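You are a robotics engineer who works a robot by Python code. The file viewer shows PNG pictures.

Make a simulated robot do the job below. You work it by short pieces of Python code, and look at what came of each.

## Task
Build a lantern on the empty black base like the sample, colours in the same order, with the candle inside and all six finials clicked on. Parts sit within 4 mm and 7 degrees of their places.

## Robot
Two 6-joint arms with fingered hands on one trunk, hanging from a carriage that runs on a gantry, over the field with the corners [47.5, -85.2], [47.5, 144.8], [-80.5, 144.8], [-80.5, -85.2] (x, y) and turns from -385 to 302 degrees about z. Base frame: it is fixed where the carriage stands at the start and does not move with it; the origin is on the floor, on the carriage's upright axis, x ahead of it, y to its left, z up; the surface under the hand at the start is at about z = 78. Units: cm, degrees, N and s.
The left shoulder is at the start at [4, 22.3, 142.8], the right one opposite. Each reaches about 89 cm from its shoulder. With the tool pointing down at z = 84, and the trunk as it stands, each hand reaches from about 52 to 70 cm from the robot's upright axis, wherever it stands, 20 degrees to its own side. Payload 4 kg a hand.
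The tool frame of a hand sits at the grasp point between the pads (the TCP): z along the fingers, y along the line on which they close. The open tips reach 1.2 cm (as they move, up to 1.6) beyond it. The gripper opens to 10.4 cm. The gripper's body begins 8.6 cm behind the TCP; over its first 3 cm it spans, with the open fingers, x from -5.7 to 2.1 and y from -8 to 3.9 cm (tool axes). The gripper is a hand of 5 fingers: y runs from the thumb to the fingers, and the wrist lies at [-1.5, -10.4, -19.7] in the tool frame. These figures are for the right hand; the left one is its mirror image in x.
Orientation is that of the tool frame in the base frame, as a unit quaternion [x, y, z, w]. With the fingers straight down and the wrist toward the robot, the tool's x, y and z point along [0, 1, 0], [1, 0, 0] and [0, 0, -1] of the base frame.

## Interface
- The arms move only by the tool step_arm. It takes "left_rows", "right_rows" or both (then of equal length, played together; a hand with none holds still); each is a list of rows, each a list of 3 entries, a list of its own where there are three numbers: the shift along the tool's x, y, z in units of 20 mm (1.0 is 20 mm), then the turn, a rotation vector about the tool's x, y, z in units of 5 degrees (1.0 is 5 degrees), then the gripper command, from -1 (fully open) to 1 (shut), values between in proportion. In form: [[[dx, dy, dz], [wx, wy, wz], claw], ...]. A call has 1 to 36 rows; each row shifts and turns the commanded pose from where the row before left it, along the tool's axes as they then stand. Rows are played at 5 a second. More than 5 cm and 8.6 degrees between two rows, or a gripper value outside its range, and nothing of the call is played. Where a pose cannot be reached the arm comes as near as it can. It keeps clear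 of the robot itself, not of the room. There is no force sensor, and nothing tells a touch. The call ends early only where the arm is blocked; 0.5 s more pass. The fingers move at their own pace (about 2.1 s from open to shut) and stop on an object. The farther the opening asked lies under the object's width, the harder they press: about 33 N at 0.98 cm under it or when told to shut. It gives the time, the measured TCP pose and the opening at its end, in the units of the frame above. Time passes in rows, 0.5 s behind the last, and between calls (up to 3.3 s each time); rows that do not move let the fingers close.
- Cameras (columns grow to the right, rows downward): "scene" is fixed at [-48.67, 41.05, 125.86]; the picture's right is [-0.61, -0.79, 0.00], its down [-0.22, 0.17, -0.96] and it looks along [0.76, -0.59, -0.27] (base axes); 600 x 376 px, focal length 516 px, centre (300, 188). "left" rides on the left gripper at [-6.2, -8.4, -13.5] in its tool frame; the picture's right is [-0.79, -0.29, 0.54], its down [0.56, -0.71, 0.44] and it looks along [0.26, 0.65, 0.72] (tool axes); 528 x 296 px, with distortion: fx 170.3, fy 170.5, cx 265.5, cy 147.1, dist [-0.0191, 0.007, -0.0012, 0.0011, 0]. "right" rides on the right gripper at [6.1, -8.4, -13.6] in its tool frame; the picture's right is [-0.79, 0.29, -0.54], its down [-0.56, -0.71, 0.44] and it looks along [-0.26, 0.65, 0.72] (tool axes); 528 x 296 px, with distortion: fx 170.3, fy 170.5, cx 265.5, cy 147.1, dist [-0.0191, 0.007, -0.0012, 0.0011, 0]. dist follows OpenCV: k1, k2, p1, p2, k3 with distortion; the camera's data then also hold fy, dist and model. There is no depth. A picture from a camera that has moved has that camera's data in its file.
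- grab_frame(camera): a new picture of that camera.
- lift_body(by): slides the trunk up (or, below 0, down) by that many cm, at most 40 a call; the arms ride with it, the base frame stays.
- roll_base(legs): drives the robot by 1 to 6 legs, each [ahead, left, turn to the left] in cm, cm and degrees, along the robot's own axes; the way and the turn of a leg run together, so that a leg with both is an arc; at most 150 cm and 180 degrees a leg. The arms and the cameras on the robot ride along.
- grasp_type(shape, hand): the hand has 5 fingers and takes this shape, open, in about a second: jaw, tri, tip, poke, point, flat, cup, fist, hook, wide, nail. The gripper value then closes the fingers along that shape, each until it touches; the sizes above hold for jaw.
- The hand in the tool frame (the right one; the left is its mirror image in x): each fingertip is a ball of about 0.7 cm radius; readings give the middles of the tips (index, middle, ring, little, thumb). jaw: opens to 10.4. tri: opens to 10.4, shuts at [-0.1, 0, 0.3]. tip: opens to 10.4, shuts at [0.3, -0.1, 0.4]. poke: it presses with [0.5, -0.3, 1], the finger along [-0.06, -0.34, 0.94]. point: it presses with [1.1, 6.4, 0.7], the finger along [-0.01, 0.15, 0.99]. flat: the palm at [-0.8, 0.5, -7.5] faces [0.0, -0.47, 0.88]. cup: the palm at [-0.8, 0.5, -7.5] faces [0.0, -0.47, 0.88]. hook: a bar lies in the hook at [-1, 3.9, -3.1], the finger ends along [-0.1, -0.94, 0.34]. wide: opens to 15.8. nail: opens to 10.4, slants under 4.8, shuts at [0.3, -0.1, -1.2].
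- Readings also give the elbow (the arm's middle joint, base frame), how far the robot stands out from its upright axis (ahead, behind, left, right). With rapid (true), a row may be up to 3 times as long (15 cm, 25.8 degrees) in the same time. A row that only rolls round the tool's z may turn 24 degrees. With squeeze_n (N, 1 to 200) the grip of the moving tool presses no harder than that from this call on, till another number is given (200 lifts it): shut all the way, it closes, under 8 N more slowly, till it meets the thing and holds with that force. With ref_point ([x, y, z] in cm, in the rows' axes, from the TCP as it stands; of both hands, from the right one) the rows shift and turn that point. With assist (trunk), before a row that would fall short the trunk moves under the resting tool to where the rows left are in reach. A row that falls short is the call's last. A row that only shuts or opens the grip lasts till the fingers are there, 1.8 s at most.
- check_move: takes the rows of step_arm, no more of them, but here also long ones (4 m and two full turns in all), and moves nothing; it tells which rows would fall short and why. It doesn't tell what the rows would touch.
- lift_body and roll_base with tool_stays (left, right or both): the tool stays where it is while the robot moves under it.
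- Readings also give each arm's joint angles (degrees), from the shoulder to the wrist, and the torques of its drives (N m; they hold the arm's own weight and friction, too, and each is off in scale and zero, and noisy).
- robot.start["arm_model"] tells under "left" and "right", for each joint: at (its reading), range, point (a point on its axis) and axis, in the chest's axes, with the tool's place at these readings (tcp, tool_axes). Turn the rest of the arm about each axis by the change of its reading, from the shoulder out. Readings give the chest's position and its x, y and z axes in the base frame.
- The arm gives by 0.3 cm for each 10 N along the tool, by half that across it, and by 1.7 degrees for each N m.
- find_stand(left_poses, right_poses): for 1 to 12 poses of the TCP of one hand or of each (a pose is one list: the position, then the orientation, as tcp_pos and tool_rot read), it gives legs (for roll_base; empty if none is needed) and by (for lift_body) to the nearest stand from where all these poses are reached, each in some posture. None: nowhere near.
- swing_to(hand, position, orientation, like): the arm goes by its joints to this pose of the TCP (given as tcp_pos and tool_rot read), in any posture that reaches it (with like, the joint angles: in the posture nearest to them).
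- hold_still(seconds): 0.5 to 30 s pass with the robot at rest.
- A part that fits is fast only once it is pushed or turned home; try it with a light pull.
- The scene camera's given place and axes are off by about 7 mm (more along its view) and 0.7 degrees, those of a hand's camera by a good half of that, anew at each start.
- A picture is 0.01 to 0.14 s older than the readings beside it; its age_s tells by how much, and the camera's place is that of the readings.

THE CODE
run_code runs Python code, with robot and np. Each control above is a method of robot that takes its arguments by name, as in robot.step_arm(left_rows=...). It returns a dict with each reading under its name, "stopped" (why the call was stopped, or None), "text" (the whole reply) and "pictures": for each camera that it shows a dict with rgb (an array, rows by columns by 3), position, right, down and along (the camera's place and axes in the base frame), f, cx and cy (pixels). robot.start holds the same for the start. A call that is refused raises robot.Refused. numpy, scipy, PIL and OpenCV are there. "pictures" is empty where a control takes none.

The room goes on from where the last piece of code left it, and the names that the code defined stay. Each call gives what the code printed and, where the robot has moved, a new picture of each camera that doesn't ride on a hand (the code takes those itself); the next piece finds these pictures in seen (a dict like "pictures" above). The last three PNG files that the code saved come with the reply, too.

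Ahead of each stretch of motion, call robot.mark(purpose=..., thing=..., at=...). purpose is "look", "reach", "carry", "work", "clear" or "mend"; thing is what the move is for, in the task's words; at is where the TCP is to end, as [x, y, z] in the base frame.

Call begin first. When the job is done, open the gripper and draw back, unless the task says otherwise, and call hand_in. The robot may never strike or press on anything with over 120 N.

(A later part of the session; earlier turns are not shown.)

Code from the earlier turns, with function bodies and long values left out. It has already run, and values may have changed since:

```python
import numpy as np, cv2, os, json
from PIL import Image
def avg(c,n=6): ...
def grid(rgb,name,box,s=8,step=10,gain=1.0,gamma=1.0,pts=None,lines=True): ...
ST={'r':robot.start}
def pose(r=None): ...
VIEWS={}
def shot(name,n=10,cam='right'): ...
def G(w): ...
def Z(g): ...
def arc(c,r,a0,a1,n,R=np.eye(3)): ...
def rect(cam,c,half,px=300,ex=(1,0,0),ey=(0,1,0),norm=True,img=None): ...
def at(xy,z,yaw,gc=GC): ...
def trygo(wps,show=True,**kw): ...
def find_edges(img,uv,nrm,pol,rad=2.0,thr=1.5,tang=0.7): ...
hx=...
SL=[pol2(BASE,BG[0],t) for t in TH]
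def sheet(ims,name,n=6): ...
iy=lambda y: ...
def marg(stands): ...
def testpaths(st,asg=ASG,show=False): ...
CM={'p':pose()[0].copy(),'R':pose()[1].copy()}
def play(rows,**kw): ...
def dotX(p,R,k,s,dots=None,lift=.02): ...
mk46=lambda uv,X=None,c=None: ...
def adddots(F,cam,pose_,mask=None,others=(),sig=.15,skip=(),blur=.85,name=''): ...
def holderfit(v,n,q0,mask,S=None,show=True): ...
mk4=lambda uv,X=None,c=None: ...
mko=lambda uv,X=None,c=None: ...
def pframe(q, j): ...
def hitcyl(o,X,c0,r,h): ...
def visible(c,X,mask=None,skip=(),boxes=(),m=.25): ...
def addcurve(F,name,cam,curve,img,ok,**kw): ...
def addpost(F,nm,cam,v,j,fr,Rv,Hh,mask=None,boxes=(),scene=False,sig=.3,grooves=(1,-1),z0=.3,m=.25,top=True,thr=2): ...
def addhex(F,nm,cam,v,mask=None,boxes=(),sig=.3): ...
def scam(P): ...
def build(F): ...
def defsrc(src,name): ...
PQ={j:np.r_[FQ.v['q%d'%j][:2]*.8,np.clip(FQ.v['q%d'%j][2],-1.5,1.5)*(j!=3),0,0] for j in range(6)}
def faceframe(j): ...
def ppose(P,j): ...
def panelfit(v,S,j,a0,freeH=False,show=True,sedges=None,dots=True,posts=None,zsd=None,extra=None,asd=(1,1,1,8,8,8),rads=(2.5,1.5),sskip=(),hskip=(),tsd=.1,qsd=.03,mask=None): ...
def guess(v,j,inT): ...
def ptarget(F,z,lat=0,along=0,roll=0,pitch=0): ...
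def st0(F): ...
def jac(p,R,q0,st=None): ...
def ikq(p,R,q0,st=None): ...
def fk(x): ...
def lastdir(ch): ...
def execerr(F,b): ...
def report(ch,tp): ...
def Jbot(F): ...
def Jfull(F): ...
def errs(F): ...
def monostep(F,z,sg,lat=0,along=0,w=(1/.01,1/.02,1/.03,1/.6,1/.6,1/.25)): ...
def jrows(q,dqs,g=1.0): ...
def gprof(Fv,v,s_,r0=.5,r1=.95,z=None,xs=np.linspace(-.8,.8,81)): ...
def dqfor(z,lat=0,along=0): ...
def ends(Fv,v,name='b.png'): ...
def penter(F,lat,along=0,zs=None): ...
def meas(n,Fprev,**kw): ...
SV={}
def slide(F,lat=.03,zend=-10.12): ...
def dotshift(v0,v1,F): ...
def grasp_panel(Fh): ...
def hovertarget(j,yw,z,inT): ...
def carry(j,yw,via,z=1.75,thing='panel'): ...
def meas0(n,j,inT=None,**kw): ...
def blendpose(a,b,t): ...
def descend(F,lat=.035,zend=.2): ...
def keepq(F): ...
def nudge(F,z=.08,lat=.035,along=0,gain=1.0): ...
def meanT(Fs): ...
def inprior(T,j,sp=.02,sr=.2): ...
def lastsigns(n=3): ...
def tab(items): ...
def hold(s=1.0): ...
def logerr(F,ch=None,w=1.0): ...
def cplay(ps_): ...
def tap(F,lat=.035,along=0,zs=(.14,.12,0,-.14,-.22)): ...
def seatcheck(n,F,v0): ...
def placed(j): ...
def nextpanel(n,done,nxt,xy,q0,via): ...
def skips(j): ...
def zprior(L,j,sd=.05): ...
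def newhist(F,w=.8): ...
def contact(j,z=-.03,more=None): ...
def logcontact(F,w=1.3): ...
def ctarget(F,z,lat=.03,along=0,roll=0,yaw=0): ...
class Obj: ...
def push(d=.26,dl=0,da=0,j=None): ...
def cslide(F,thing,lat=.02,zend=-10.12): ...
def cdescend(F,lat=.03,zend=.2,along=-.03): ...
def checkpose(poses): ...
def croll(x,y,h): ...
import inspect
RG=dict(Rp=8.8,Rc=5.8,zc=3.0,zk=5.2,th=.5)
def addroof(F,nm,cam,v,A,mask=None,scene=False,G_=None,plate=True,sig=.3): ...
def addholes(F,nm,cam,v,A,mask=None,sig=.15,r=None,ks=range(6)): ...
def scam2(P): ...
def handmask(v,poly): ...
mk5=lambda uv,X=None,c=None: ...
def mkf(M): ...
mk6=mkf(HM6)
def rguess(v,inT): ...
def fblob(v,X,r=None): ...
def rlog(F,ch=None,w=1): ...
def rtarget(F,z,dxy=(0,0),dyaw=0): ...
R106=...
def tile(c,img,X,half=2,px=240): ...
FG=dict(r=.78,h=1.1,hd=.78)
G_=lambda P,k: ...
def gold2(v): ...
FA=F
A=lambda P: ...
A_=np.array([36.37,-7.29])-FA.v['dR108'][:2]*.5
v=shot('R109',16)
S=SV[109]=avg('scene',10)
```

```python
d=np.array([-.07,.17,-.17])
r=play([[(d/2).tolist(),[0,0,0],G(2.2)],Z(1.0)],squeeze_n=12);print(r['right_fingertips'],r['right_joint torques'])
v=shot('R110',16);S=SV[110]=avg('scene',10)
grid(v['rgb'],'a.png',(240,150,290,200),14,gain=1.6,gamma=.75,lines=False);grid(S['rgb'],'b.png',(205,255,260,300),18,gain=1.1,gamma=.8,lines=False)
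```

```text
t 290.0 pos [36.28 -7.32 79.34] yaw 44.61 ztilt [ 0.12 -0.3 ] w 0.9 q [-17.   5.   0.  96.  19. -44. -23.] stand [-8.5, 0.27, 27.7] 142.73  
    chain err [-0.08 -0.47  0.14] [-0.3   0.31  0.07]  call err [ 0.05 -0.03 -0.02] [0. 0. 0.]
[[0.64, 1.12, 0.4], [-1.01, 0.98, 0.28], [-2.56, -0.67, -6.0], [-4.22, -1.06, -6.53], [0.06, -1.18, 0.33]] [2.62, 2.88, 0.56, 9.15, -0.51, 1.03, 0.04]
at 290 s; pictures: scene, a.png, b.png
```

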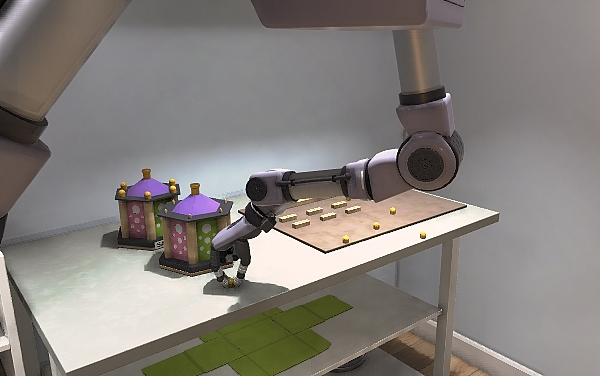

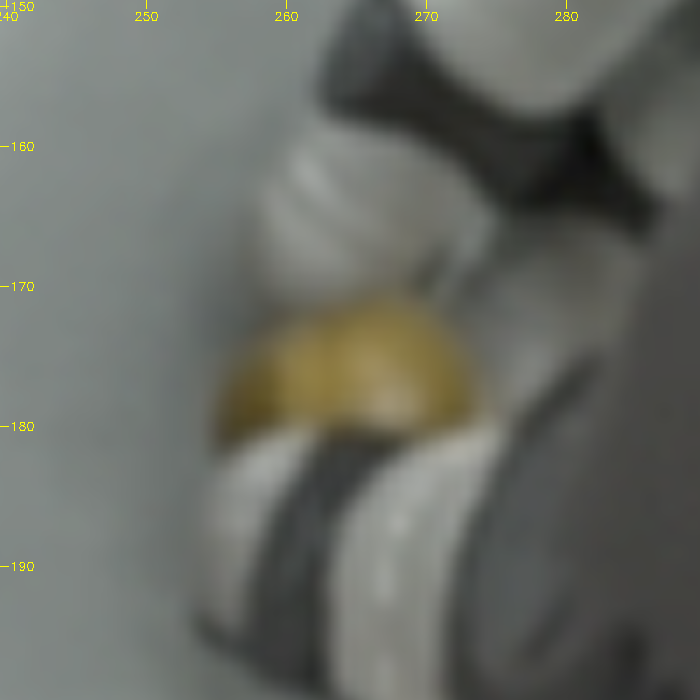

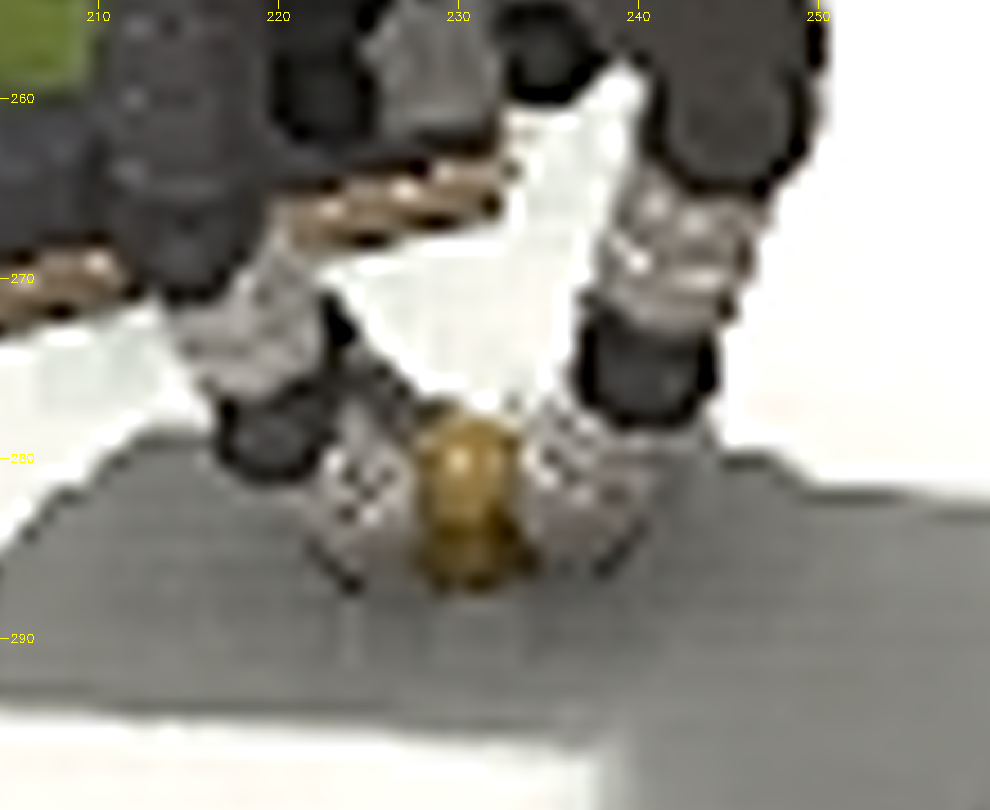

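```python
mkF=lambda uv,X=None,c=None:uv[:,1]<179.3
FA2=finfit(VIEWS['R110'],(36.37,-7.27,78.07,0,0),(.15,.15,.04,1.5,1.5),SV[110],mask=mkF,smask=lambda uv:(uv[:,1]<279.5)|(uv[:,1]>285.5))
```

```text
finial [36.5  -7.27 78.08  0.59  0.45] +- [0.07 0.05 0.04 1.23 1.41] d [ 0.01  0.02  0.01 -0.   -0.    0.  ] in tool [-0.17  0.16  1.27] axis [-1.  -0.2] r,h [0.75] [0.97]
  H-1 n5 0.00/0.12; Hfoot n2 -0.05/0.03; Hdome n8 0.01/0.08; Sfoot n3 0.19/0.10; Sdome n5 0.02/0.18
at 290 s; pictures: t.png
```

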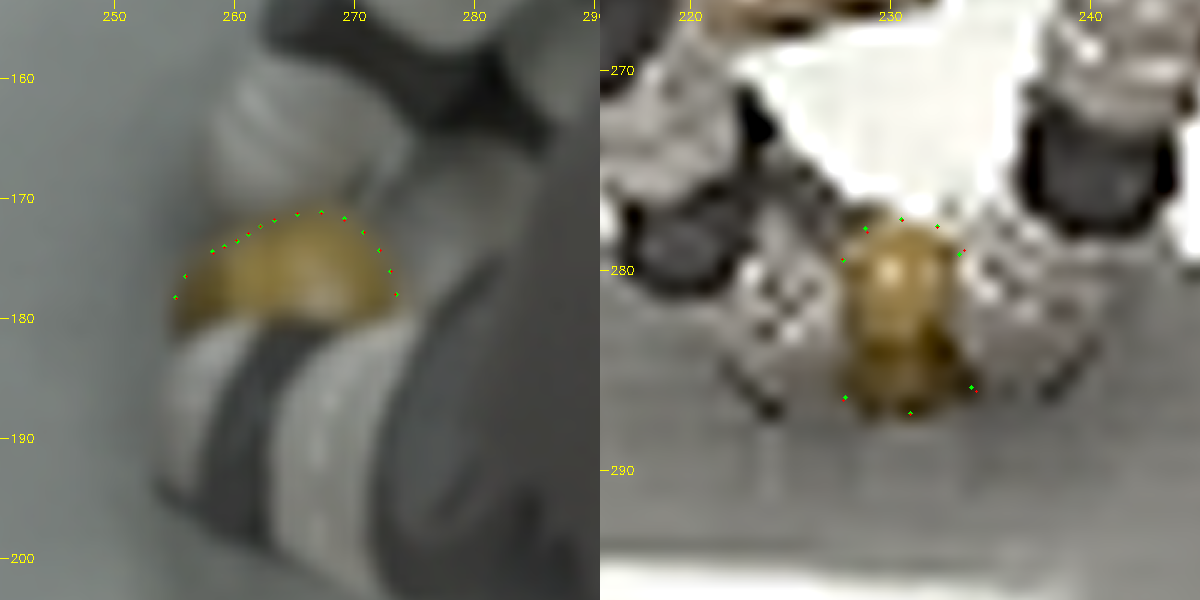

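```python
RG['th']=.45
v=VIEWS['R107'];R107=rooffit(v,R106.v['a'],(.3,.3,.1,.15,.15,2),mk6,holes=(),rads=(2,1.5,1.2),S=SV[108],skip=('Sp1','Sp2','Hp1','Hp2','Sp3','Sc3','Sc2'))
PG=dict(r=.3,h=.58,hd=.3)
def pintile(c,img,k,a,half=1.2,px=240,P=None):
    P=SL[k]*[1,1,0]+[PQ[k][0],PQ[k][1],a[2]] if P is None else P
    X=P+[0,0,.45];d=X-c['position'];dn=d/np.linalg.norm(d);d[2]=0;d/=np.linalg.norm(d);ex=np.cross(d,[0,0,1]);ey=np.cross(ex,dn)
    im=rect(c,X,half,px,ex=ex,ey=ey,img=img.astype(float)**.8);s=px/2/half
    def put(Y,col):
        for y in Y:
            u=y-c['position'];y=c['position']+u*((X-c['position'])@dn)/(u@dn)-X;cv2.circle(im,(int(px/2+y@ex*s),int(px/2-y@ey*s)),1,col,-1)
    for part in (-1,1,'foot','dome'): put(fincurve(P,np.array([0,0,1.]),c['position'],.3,.58,.3,part,5)[0],(255,0,0))
    put(rW(a,*arc(hx(6.984,k),.41,0,360,20))[0],(0,255,255));return im
a=R107.v['a'];sheet([pintile(R107.c,v['rgb'],k,a) for k in range(6)]+[pintile(scam(R107.v),SV[108]['rgb'],k,a) for k in range(6)],'a.png',6)
```

```text
a [53.089 -8.71  90.732  0.237 -0.032 21.576] +- [0.06 0.04 0.03 0.12 0.12 0.21]
  d [-0.018 -0.015 -0.042 -0.051  0.042 -0.   ] +- [0.06 0.04 0.03 0.11 0.11 0.12]
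  ds [ 0.     0.018 -0.032] +- [0.01 0.01 0.01]
  Rp [8.994] +- [0.01]
  Rc [5.759] +- [0.01]
  th [0.45] +- [0.01]
  Hp0 n9 -0.11/0.31; Hc0 n8 -0.05/0.30; Hc1 n8 0.06/0.12; Hc2 n8 -0.04/0.13; Hp3 n10 0.10/0.02; Hc3 n7 -0.11/0.09; Hp5 n3 0.05/0.04; Sp0 n10 0.14/0.12; Sc0 n8 -0.07/0.03; Sc1 n8 0.08/0.21; Sp4 n8 0.15/0.14; Sp5 n4 -0.15/0.50
  holes [] []
  roof [53.09 -8.71 90.73  0.24 -0.03 21.58] in tool [-0.03  0.02  4.39] axis [-1.51  0.69]
at 290 s; pictures: a.png
```

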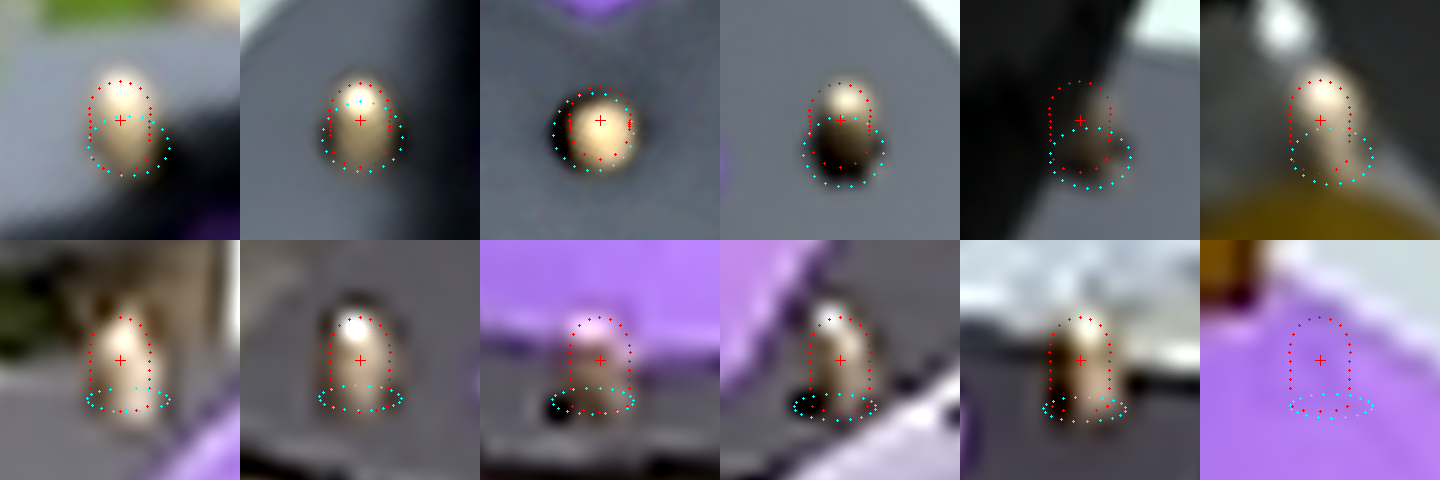

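```python
ROOF=np.array([53.1,-8.70,90.745,0.0,0.0,21.6])
PIN=np.array([SL[k][:2]+PQ[k][:2] for k in range(6)]);PIN[2]+=[-.04,.04]
IN=np.array([-.13,.11,1.22]);p,R=pose()
h1=at(PIN[2],94.6,45,IN*[1,1,0]);h2=at(PIN[2],91.65+.45+IN[2],45,IN*[1,1,0])
robot.mark(purpose='carry',thing='finial',at=[float(PIN[2][0]),float(PIN[2][1]),92.0])
trygo([(p+[0,0,2.5],R,1.0,2.0),(*at((38,-6.8),92,45),1.0),(*at((42,-5.8),96,45),1.0),(h1[0]+[0,0,1.0],h1[1],1.0,2.5),(*h2,1.0,.9)],blend=1.5)
v=shot('R111',16);S=SV[111]=avg('scene',10);print(ST['r']['right_fingertips'],ST['r']['right_joint torques'])
grid(v['rgb'],'a.png',(215,130,335,250),8,gain=1.5,gamma=.75,lines=False);grid(S['rgb'],'b.png',(150,180,240,240),12,gain=1.1,gamma=.8,lines=False)
```

```text
min margin 24 at row 6, max joint step 6
t 292.9 pos [47.49 -4.23 93.3 ] yaw 45.23 ztilt [-0.04  0.51] w 0.91 q [ -1.  12.   0. 106.  22. -68. -15.] stand [-8.5, 0.27, 27.7] 142.73  
    chain err [ 0.1  -0.24  0.05] [0.21 0.34 0.3 ]  call err [ 0.11  0.15 -0.02] [0.51 0.04 0.23]
   rows 13 err [ 0.11  0.15 -0.02] [0.51 0.04 0.23]
[[0.64, 1.12, 0.4], [-1.01, 0.98, 0.28], [-2.71, -0.52, -6.64], [-4.3, -0.69, -7.02], [0.0, -1.07, 0.36]] [6.47, 5.26, 0.54, 9.41, -0.52, 1.23, 0.04]
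at 293 s; pictures: scene, a.png, b.png
```

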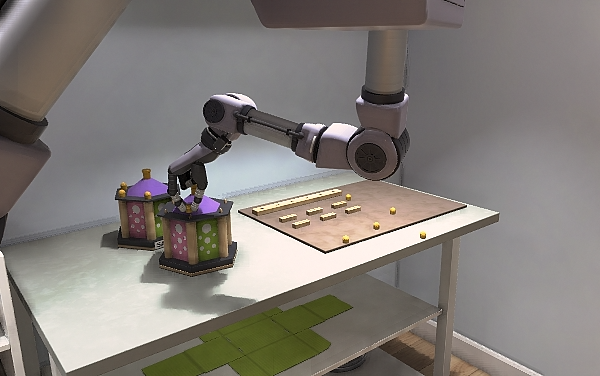

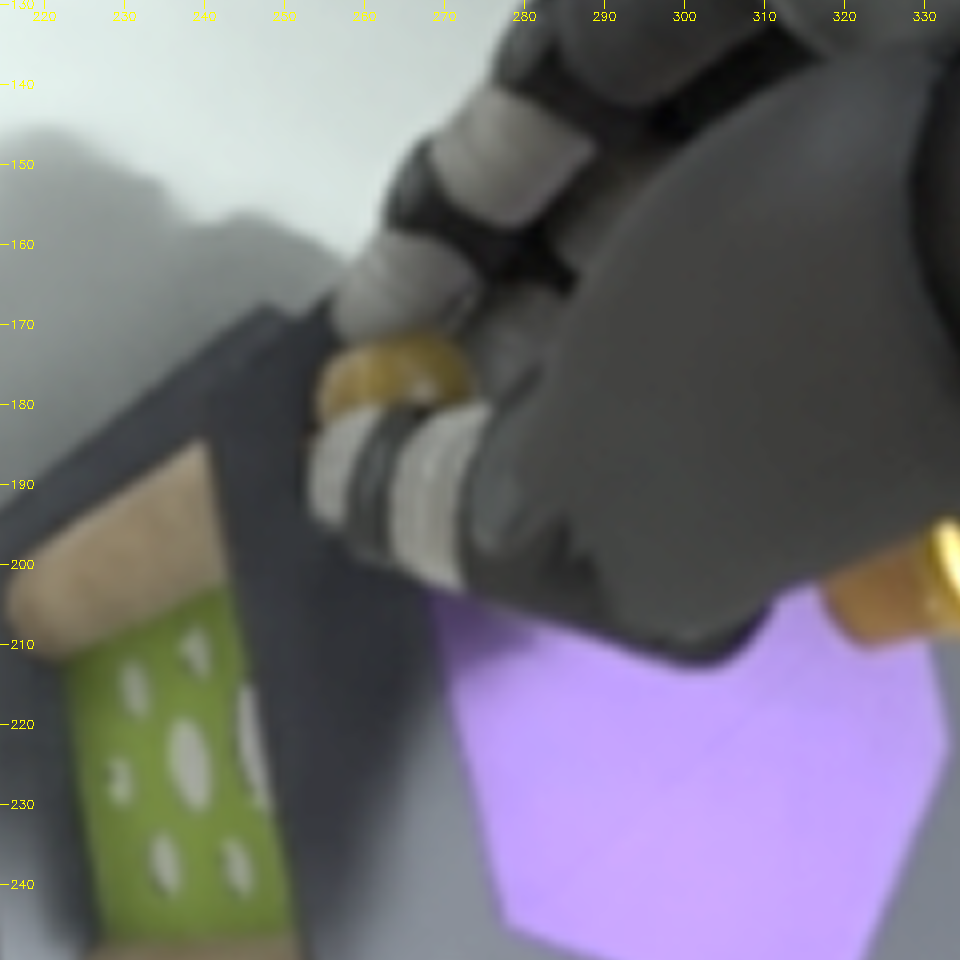

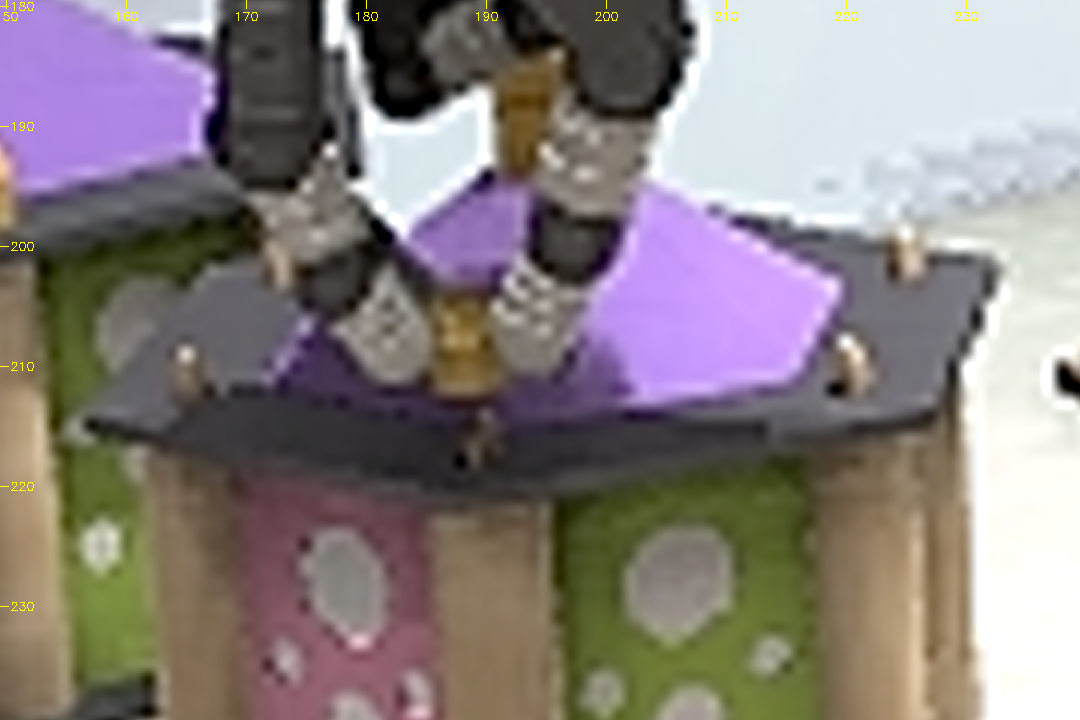

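```python
HM9=handmask(v,[(254,160),(262,140),(278,122),(303,100),(325,92),(400,112),(480,122),(528,112),(528,296),(436,296),(420,262),(375,235),(340,205),(312,208),(305,216),(282,210),(262,205),(250,197),(251,175)]);mk9=mkf(HM9)
PUT=[]   # pins that carry a finial
defsrc('''
def tipcentre():
    t=np.array(ST['r']['right_fingertips'])[[0,1,4],:2];c=np.linalg.solve(2*(t[0]-t[1:]),(t[0]**2).sum()-(t[1:]**2).sum(1));return c,np.linalg.norm(t[0]-c)

def hoverfit(n,j,IN,ax=(0,0),insd=(.06,.06,.07),axsd=3,smask=None,scene=True,new=True,roofsd=.025,tilt=.1,skip=(),draw=True,mkH=None):
    if new: shot('R%d'%n,16);SV[n]=avg('scene',10)
    v=VIEWS['R%d'%n];S=SV[n];p,R=toolpose(v);z=R@np.r_[np.radians(ax),-1];a0=np.r_[p+R@IN,np.degrees(np.cross([0,0,1],z))[:2]]
    def ex(F,cam):
        if 'rf' not in F.v: F.v['rf']=ROOF.copy();F.p0['rf']=ROOF.copy();F.sg['rf']=np.array([roofsd]*3+[tilt,tilt,.15])
        A=lambda P:P['rf'];c=cam(F.v);o=c['position']
        def clear(uv,X=None,c_=None):
            ok=mk9(uv)
            for k in range(6):
                if k!=j:
                    Xk=np.r_[PIN[k],ROOF[2]];rr=(1.0 if k in PUT else .5)*170/((Xk-o)@c['along'])+1.5
                    if (Xk-o)@c['along']>2:
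                        for h in (.2,.9 if k in PUT else .6): ok&=np.linalg.norm(uv-proj(c,Xk+[0,0,h]),axis=1)>rr
            return ok
        addroof(F,'Hr',cam,v,A,clear)
        F.E=[e for e in F.E if e['name'] not in skip]
        F.extra(lambda P:(cam(P)['tR'].T@(P['a'][:3]-cam(P)['tp'])-IN)/np.array(insd))
    uv0=proj(Sc,a0[:3]+[0,0,.85])
    F=finfit(v,a0,(1,1,1,axsd,axsd),S if scene else None,mask=mkH or mkF,smask=smask or (lambda uv:abs(uv[:,1]-uv0[1])>2.2),extra=ex,rads=(2,1.5,1.2),draw=False)
    F.j=j;F.err=np.r_[F.v['a'][:2]-PIN[j],F.v['a'][2]-ROOF[2]];F.n=n
    print('  ERR xy, height over roof',F.err.round(3),'roof',(F.v['rf']-ROOF).round(2),'tips',tipcentre(),'torques',ST['r']['right_joint torques'])
    if draw:
        ims=[];F.draw(v,'t.png',(215,135,315,235),7,gain=1.6,sel='H');ims.append(np.array(Image.open('t.png')))
        uv=uv0.round().astype(int);F.draw(S,'t.png',(uv[0]-14,uv[1]-12,uv[0]+14,uv[1]+16),25,gain=1.2,sel='S');ims.append(np.array(Image.open('t.png')));sheet(ims,'t.png',2)
    return F
''','hoverfit')
H1=hoverfit(111,2,IN,new=False)
```

```text
finial [47.47 -4.13 92.16  3.62  1.93] +- [0.05 0.04 0.05 1.62 2.35] d [-0.09  0.01  0.07 -0.05  0.01  0.02] in tool [-0.09  0.14  1.21] axis [-3.6 -0.9] r,h [0.76] [0.97]
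  H-1 n5 -0.02/0.11; Hfoot n2 -0.15/0.04; Hdome n8 0.02/0.10; Sfoot n3 0.12/0.05; Sdome n5 0.18/0.38; Hrp1 n2 0.04/0.11; Hrp2 n10 0.07/0.12; Hrc2 n6 -0.13/0.16; Hrp3 n10 0.16/0.17; Hrc3 n8 -0.07/0.06; Hrp4 n10 0.10/0.09; Hrc4 n8 -0.14/0.09; Hrp5 n2 0.04/0.06
  ERR xy, height over roof [-0.07  0.26  1.41] roof [ 0.01  0.   -0.01  0.02 -0.01 -0.07] tips (array([-0.11,  0.15]), np.float64(1.2250985434024575)) torques [6.47, 5.26, 0.54, 9.41, -0.52, 1.23, 0.04]
at 293 s; pictures: t.png
```

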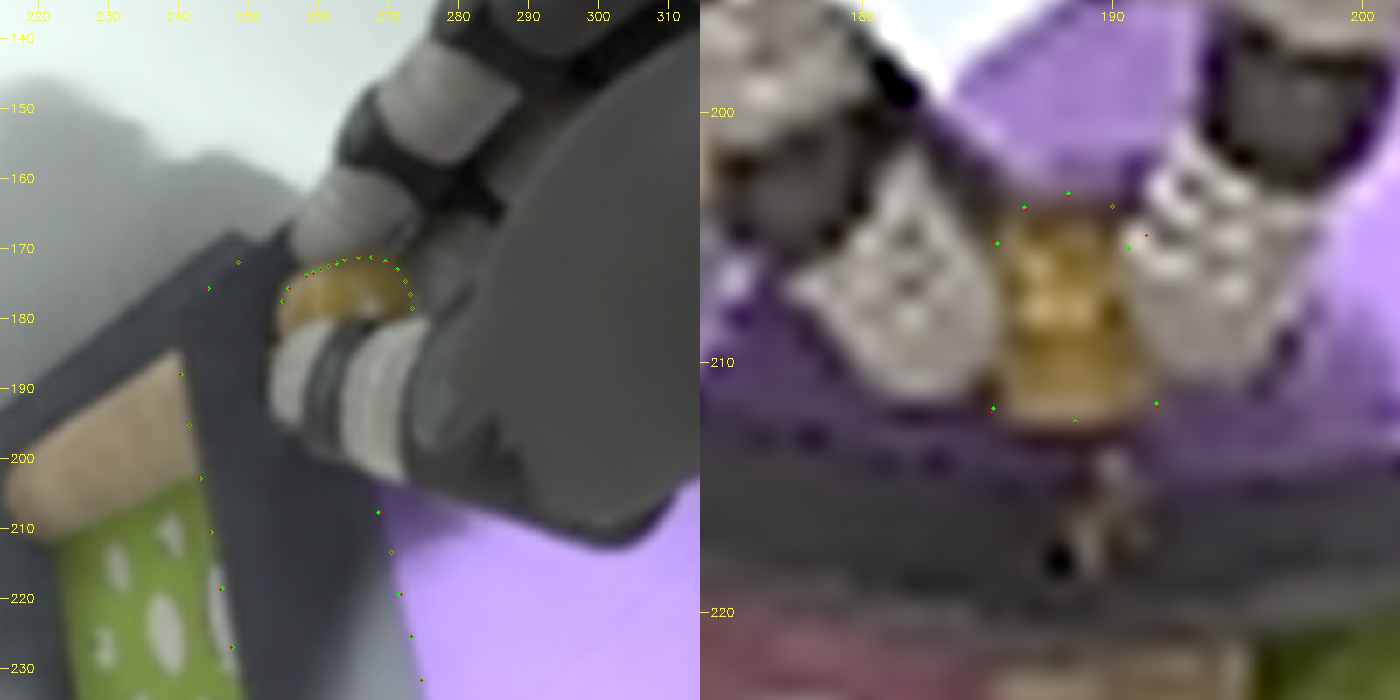

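```python
FH=[]
def flog(F,w=1):
    FH.append((F.v['a'][:3]-(CM['p']+CM['R']@F.inT[0]),w));print('  finial - chain',FH[-1][0].round(3))
def ftarget(F,h,dxy=(0,0),R=None):
    eb=np.average([x[0] for x in FH],0,[x[1] for x in FH]);R=CM['R'].copy() if R is None else R
    return np.r_[PIN[F.j]+dxy,ROOF[2]+h]-eb-R@F.inT[0],R
flog(H1)
robot.mark(purpose='carry',thing='finial',at=list(map(float,ftarget(H1,0)[0])))
cplay([ftarget(H1,h,(.03,0)) for h in (1.25,1.1,.9,.7,.58)])
H2=hoverfit(112,2,H1.inT[0]*.5+IN*.5,insd=(.06,.06,.12));flog(H2)
```

```text
finial - chain [-0.08 -0.18  0.12]
t 294.4 pos [47.4  -4.63 92.7 ] yaw 45.23 ztilt [-0.04  0.51] w 0.83 q [ -1.  12.   0. 105.  22. -67. -15.] stand [-8.5, 0.27, 27.7] 142.73  
    chain err [-0.09 -0.38  0.28] [0.21 0.34 0.3 ]  call err [-0.19 -0.14  0.23] [0. 0. 0.]
  finial [47.52 -4.46 91.34  3.52  2.31] +- [0.05 0.04 0.05 1.62 2.39] d [-0.01  0.08 -0.   -0.02  0.02  0.06] in tool [-0.1   0.15  1.26] axis [-3.8 -0.5] r,h [0.76] [0.97]
  H-1 n5 0.01/0.12; Hfoot n2 -0.12/0.05; Hdome n8 0.00/0.11; Sfoot n3 -0.01/0.16; Sdome n5 0.18/0.32; Hrp1 n2 -0.22/0.10; Hrp2 n10 0.11/0.12; Hrc2 n5 -0.23/0.13; Hrp3 n10 0.15/0.19; Hrc3 n8 -0.09/0.05; Hrp4 n10 0.12/0.08; Hrc4 n8 -0.18/0.06
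  ERR xy, height over roof [-0.03 -0.07  0.6 ] roof [ 0.   -0.01 -0.    0.01 -0.02 -0.09] tips (array([-0.17,  0.17]), np.float64(1.2494675848551777)) torques [7.0, 5.78, 0.7, 9.38, -0.58, 1.2, 0.05]
  finial - chain [-0.16 -0.24  0.18]
at 294 s; pictures: scene, t.png
```

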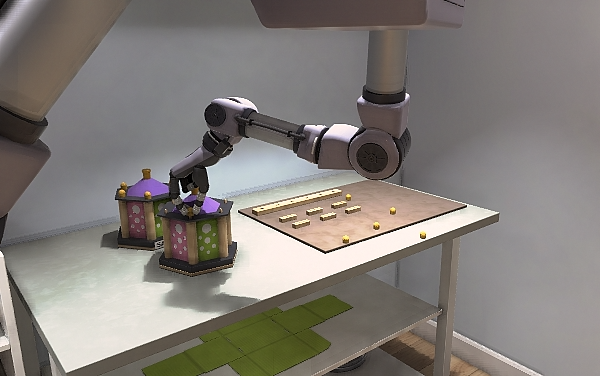

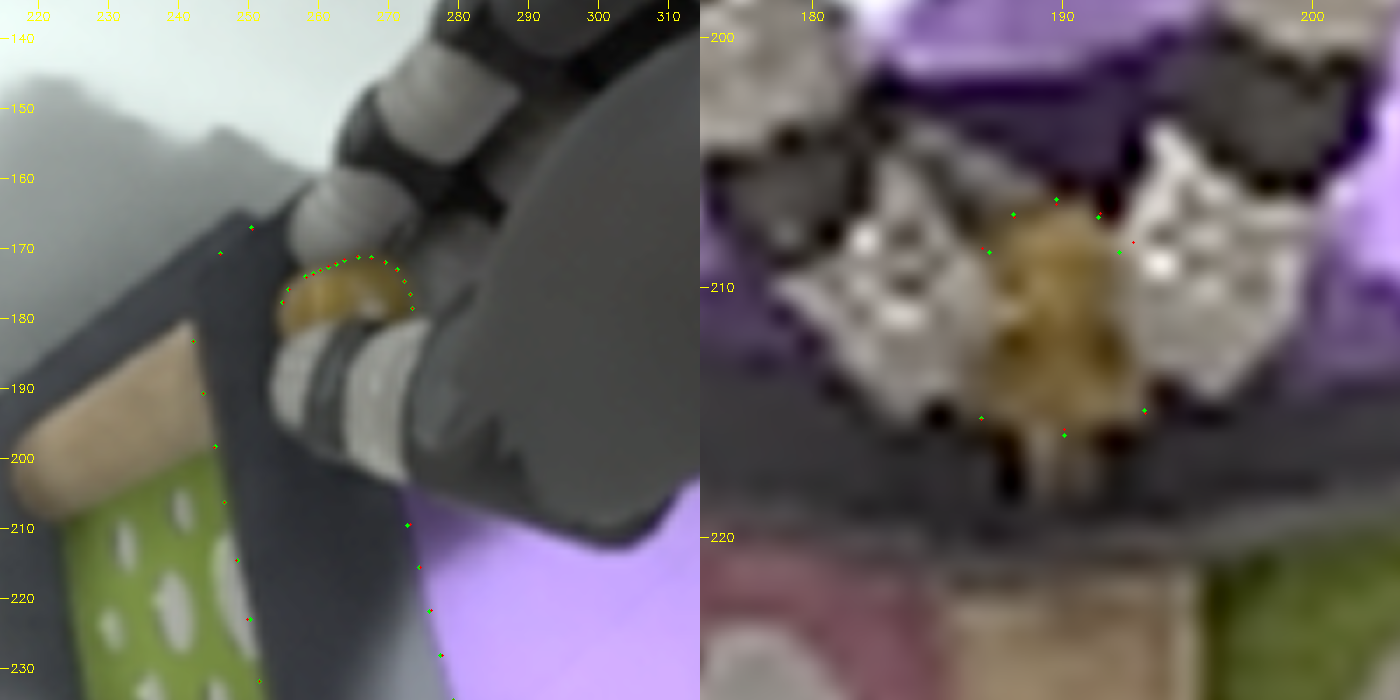

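```python
robot.mark(purpose='work',thing='finial',at=list(map(float,ftarget(H2,0)[0])))
cplay([ftarget(H2,h,(.02,.02)) for h in (.4,.2,0,-.18,-.32,-.35)])
H3=hoverfit(113,2,H2.inT[0]-[0,0,.05],insd=(.06,.06,.2));print('finial - chain',H3.v['a'][:3]-(CM['p']+CM['R']@H2.inT[0]),ST['r']['right_fingertips'])
```

```text
t 296.0 pos [47.59 -4.41 91.73] yaw 45.23 ztilt [0.11 0.57] w 0.76 q [ -1.  12.   0. 103.  22. -66. -16.] stand [-8.5, 0.27, 27.7] 142.73  
    chain err [ 0.09 -0.21  0.23] [0.27 0.19 0.3 ]  call err [ 0.19  0.16 -0.05] [ 0.06 -0.15 -0.  ]
  finial [47.61 -4.38 90.67  2.06  1.52] +- [0.05 0.04 0.06 1.61 2.39] d [-0.13  0.01  0.13 -0.09 -0.02  0.03] in tool [-0.13  0.13  1.17] axis [-2.3  0. ] r,h [0.75] [0.97]
  H-1 n5 0.05/0.02; Hfoot n2 -0.12/0.07; Hdome n8 0.00/0.10; Sfoot n2 0.31/0.04; Sdome n5 0.16/0.22; Hrp2 n10 0.16/0.12; Hrc2 n5 -0.29/0.18; Hrp3 n9 0.22/0.24; Hrc3 n8 -0.11/0.05; Hrp4 n10 0.14/0.07; Hrc4 n8 -0.15/0.07
  ERR xy, height over roof [ 0.06  0.02 -0.07] roof [ 0.02 -0.   -0.01  0.04 -0.   -0.1 ] tips (array([-0.17,  0.13]), np.float64(1.2738632642975811)) torques [6.08, 4.51, 0.45, 6.86, -0.59, 0.6, 0.02]
finial - chain [-0.08 -0.22  0.43] [[0.64, 1.12, 0.4], [-1.07, 1.03, 0.47], [-2.71, -0.52, -6.64], [-4.3, -0.69, -7.02], [0.0, -1.13, 0.31]]
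at 296 s; pictures: scene, t.png
```

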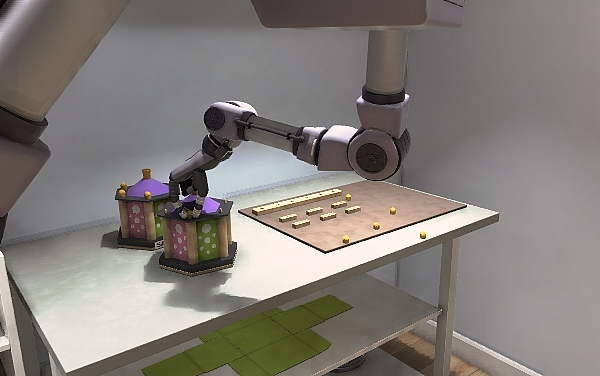

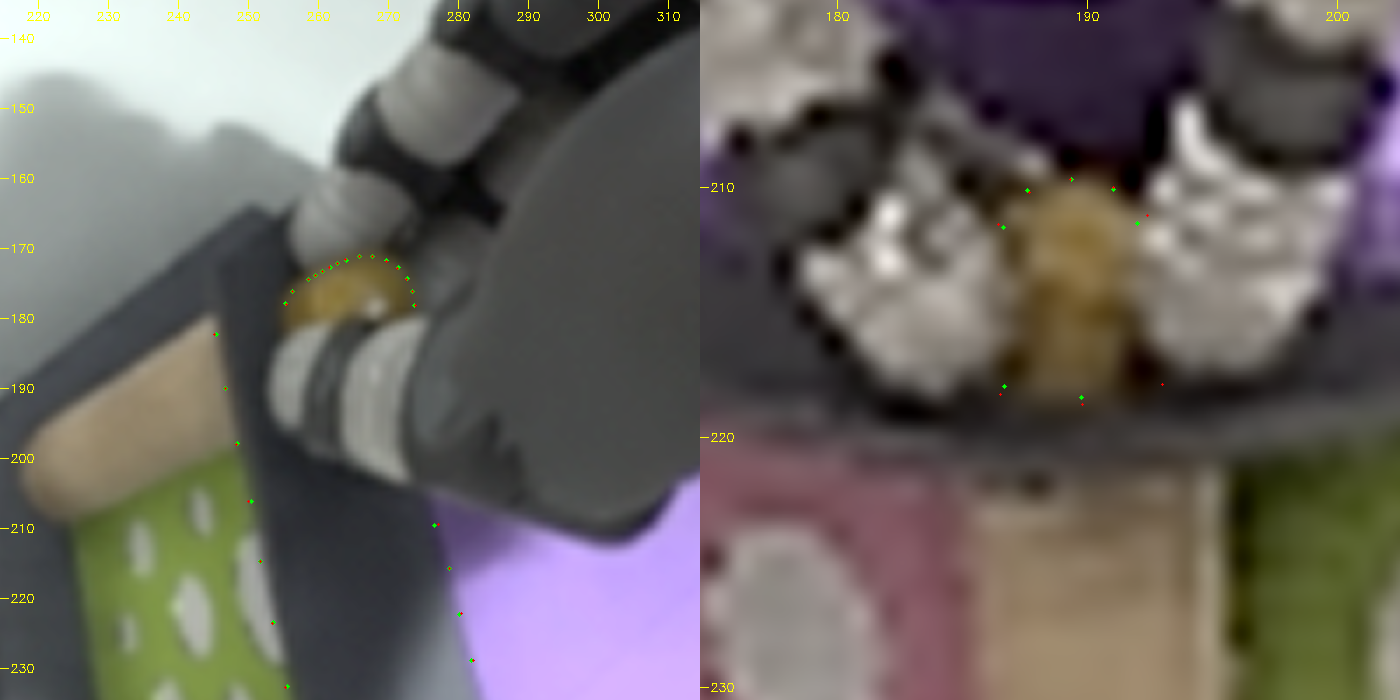

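```python
robot.mark(purpose='work',thing='finial',at=list(map(float,ftarget(H2,.3)[0])))
cplay([ftarget(H2,h,(.02,.02)) for h in (-.1,.15,.3,.33)])
H4=hoverfit(114,2,H2.inT[0],insd=(.06,.06,.2),roofsd=.15,tilt=1.0)
def ab(ns,box,s=12,name='a.png',gain=1.3):
    ims=[]
    for n in ns: grid(SV[n]['rgb'],name,box,s,gain=gain,gamma=.75,lines=False);ims.append(np.array(Image.open(name)))
    sheet(ims,name,len(ims))
ab([113,114],(165,200,215,275))
```

```text
t 297.2 pos [47.61 -4.41 92.2 ] yaw 45.18 ztilt [-0.08  0.41] w 0.83 q [ -1.  12.   0. 104.  22. -66. -15.] stand [-8.5, 0.27, 27.7] 142.73  
    chain err [ 0.11 -0.21  0.02] [0.1  0.38 0.25]  call err [ 0.02  0.   -0.21] [-0.17  0.19 -0.04]
  finial [47.62 -4.38 91.04  1.72  0.63] +- [0.08 0.06 0.06 1.63 2.41] d [-0.02  0.02  0.04 -0.02 -0.    0.02] in tool [-0.13  0.11  1.19] axis [-1.3 -0.5] r,h [0.74] [0.96]
  H-1 n5 0.05/0.05; Hfoot n2 -0.07/0.02; Hdome n8 0.02/0.08; Sfoot n3 0.33/0.23; Sdome n5 0.13/0.21; Hrp2 n10 0.02/0.14; Hrc2 n5 -0.07/0.05; Hrp3 n10 0.02/0.13; Hrc3 n8 0.01/0.06; Hrp4 n10 0.15/0.10; Hrc4 n8 -0.16/0.08
  ERR xy, height over roof [0.07 0.01 0.3 ] roof [ 0.18 -0.05  0.01  1.18  0.42 -0.04] tips (array([-0.16,  0.13]), np.float64(1.268089479217322)) torques [7.23, 5.86, 0.52, 10.07, -0.4, 1.23, 0.14]
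at 297 s; pictures: scene, t.png, a.png
```

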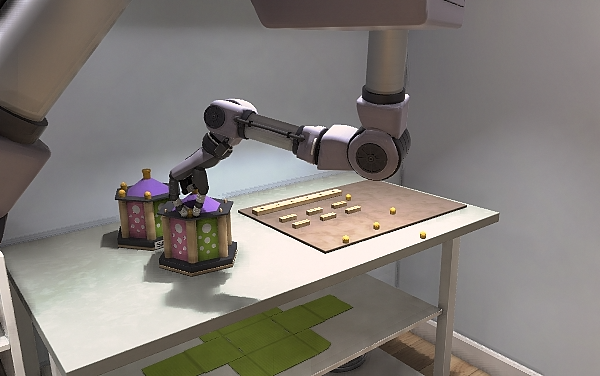

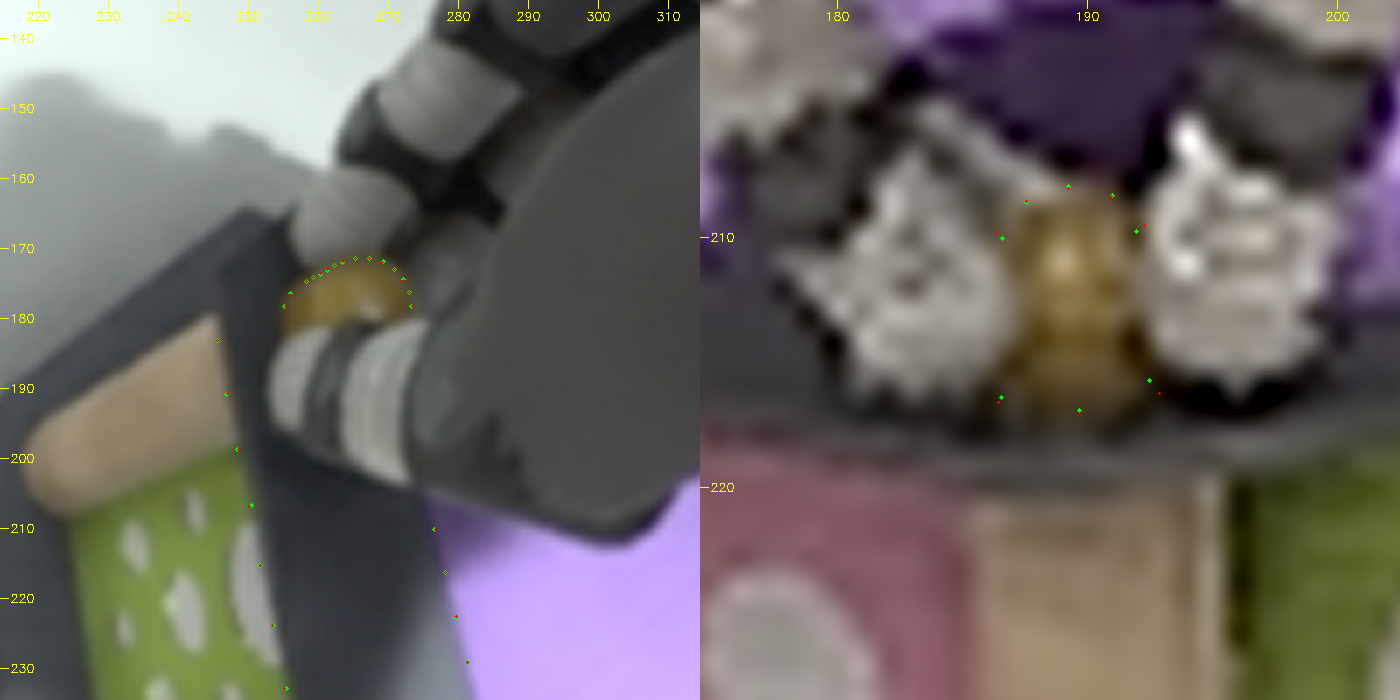

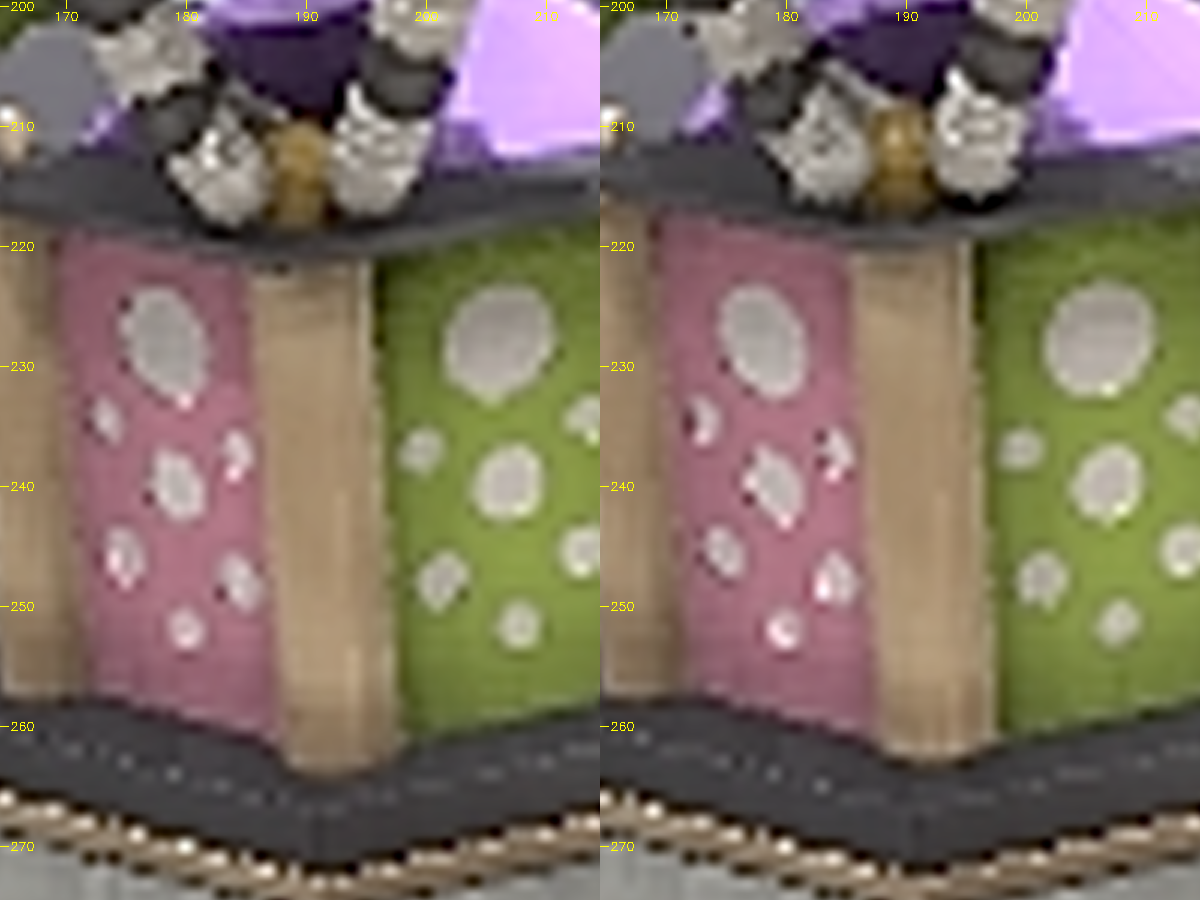

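```python
robot.mark(purpose='work',thing='finial',at=list(map(float,ftarget(H2,0)[0])))
cplay([ftarget(H2,h,(.0,.02)) for h in (.1,-.15,-.4,-.55,-.55)])
H5=hoverfit(115,2,H3.inT[0],insd=(.06,.06,.2));ab([113,115],(165,200,215,275))
```

```text
t 298.5 pos [47.73 -4.4  91.75] yaw 45.18 ztilt [0.17 0.42] w 0.87 q [ -1.  12.   0. 103.  22. -66. -16.] stand [-8.5, 0.27, 27.7] 142.74  
    chain err [ 0.25 -0.2   0.45] [0.12 0.13 0.25]  call err [0.15 0.01 0.43] [ 0.02 -0.26 -0.  ]
  finial [47.61 -4.35 90.69  1.28  0.72] +- [0.05 0.04 0.06 1.63 2.38] d [-0.19  0.09  0.06 -0.07  0.03  0.14] in tool [-0.12  0.11  1.1 ] axis [-1.3 -0. ] r,h [0.75] [0.96]
  H-1 n5 0.06/0.04; Hfoot n2 -0.13/0.00; Hdome n8 0.01/0.11; Sfoot n3 0.34/0.12; Sdome n5 0.10/0.19; Hrp2 n10 0.15/0.10; Hrc2 n5 -0.26/0.28; Hrp3 n9 0.27/0.34; Hrc3 n8 -0.13/0.13; Hrp4 n10 0.10/0.09; Hrc4 n8 -0.14/0.07
  ERR xy, height over roof [ 0.06  0.04 -0.06] roof [ 0.03 -0.01 -0.    0.05 -0.01 -0.27] tips (array([-0.15,  0.1 ]), np.float64(1.2348940897251517)) torques [5.27, 5.19, 0.61, 5.85, -0.43, 0.17, 0.02]
at 299 s; pictures: scene, t.png, a.png
```

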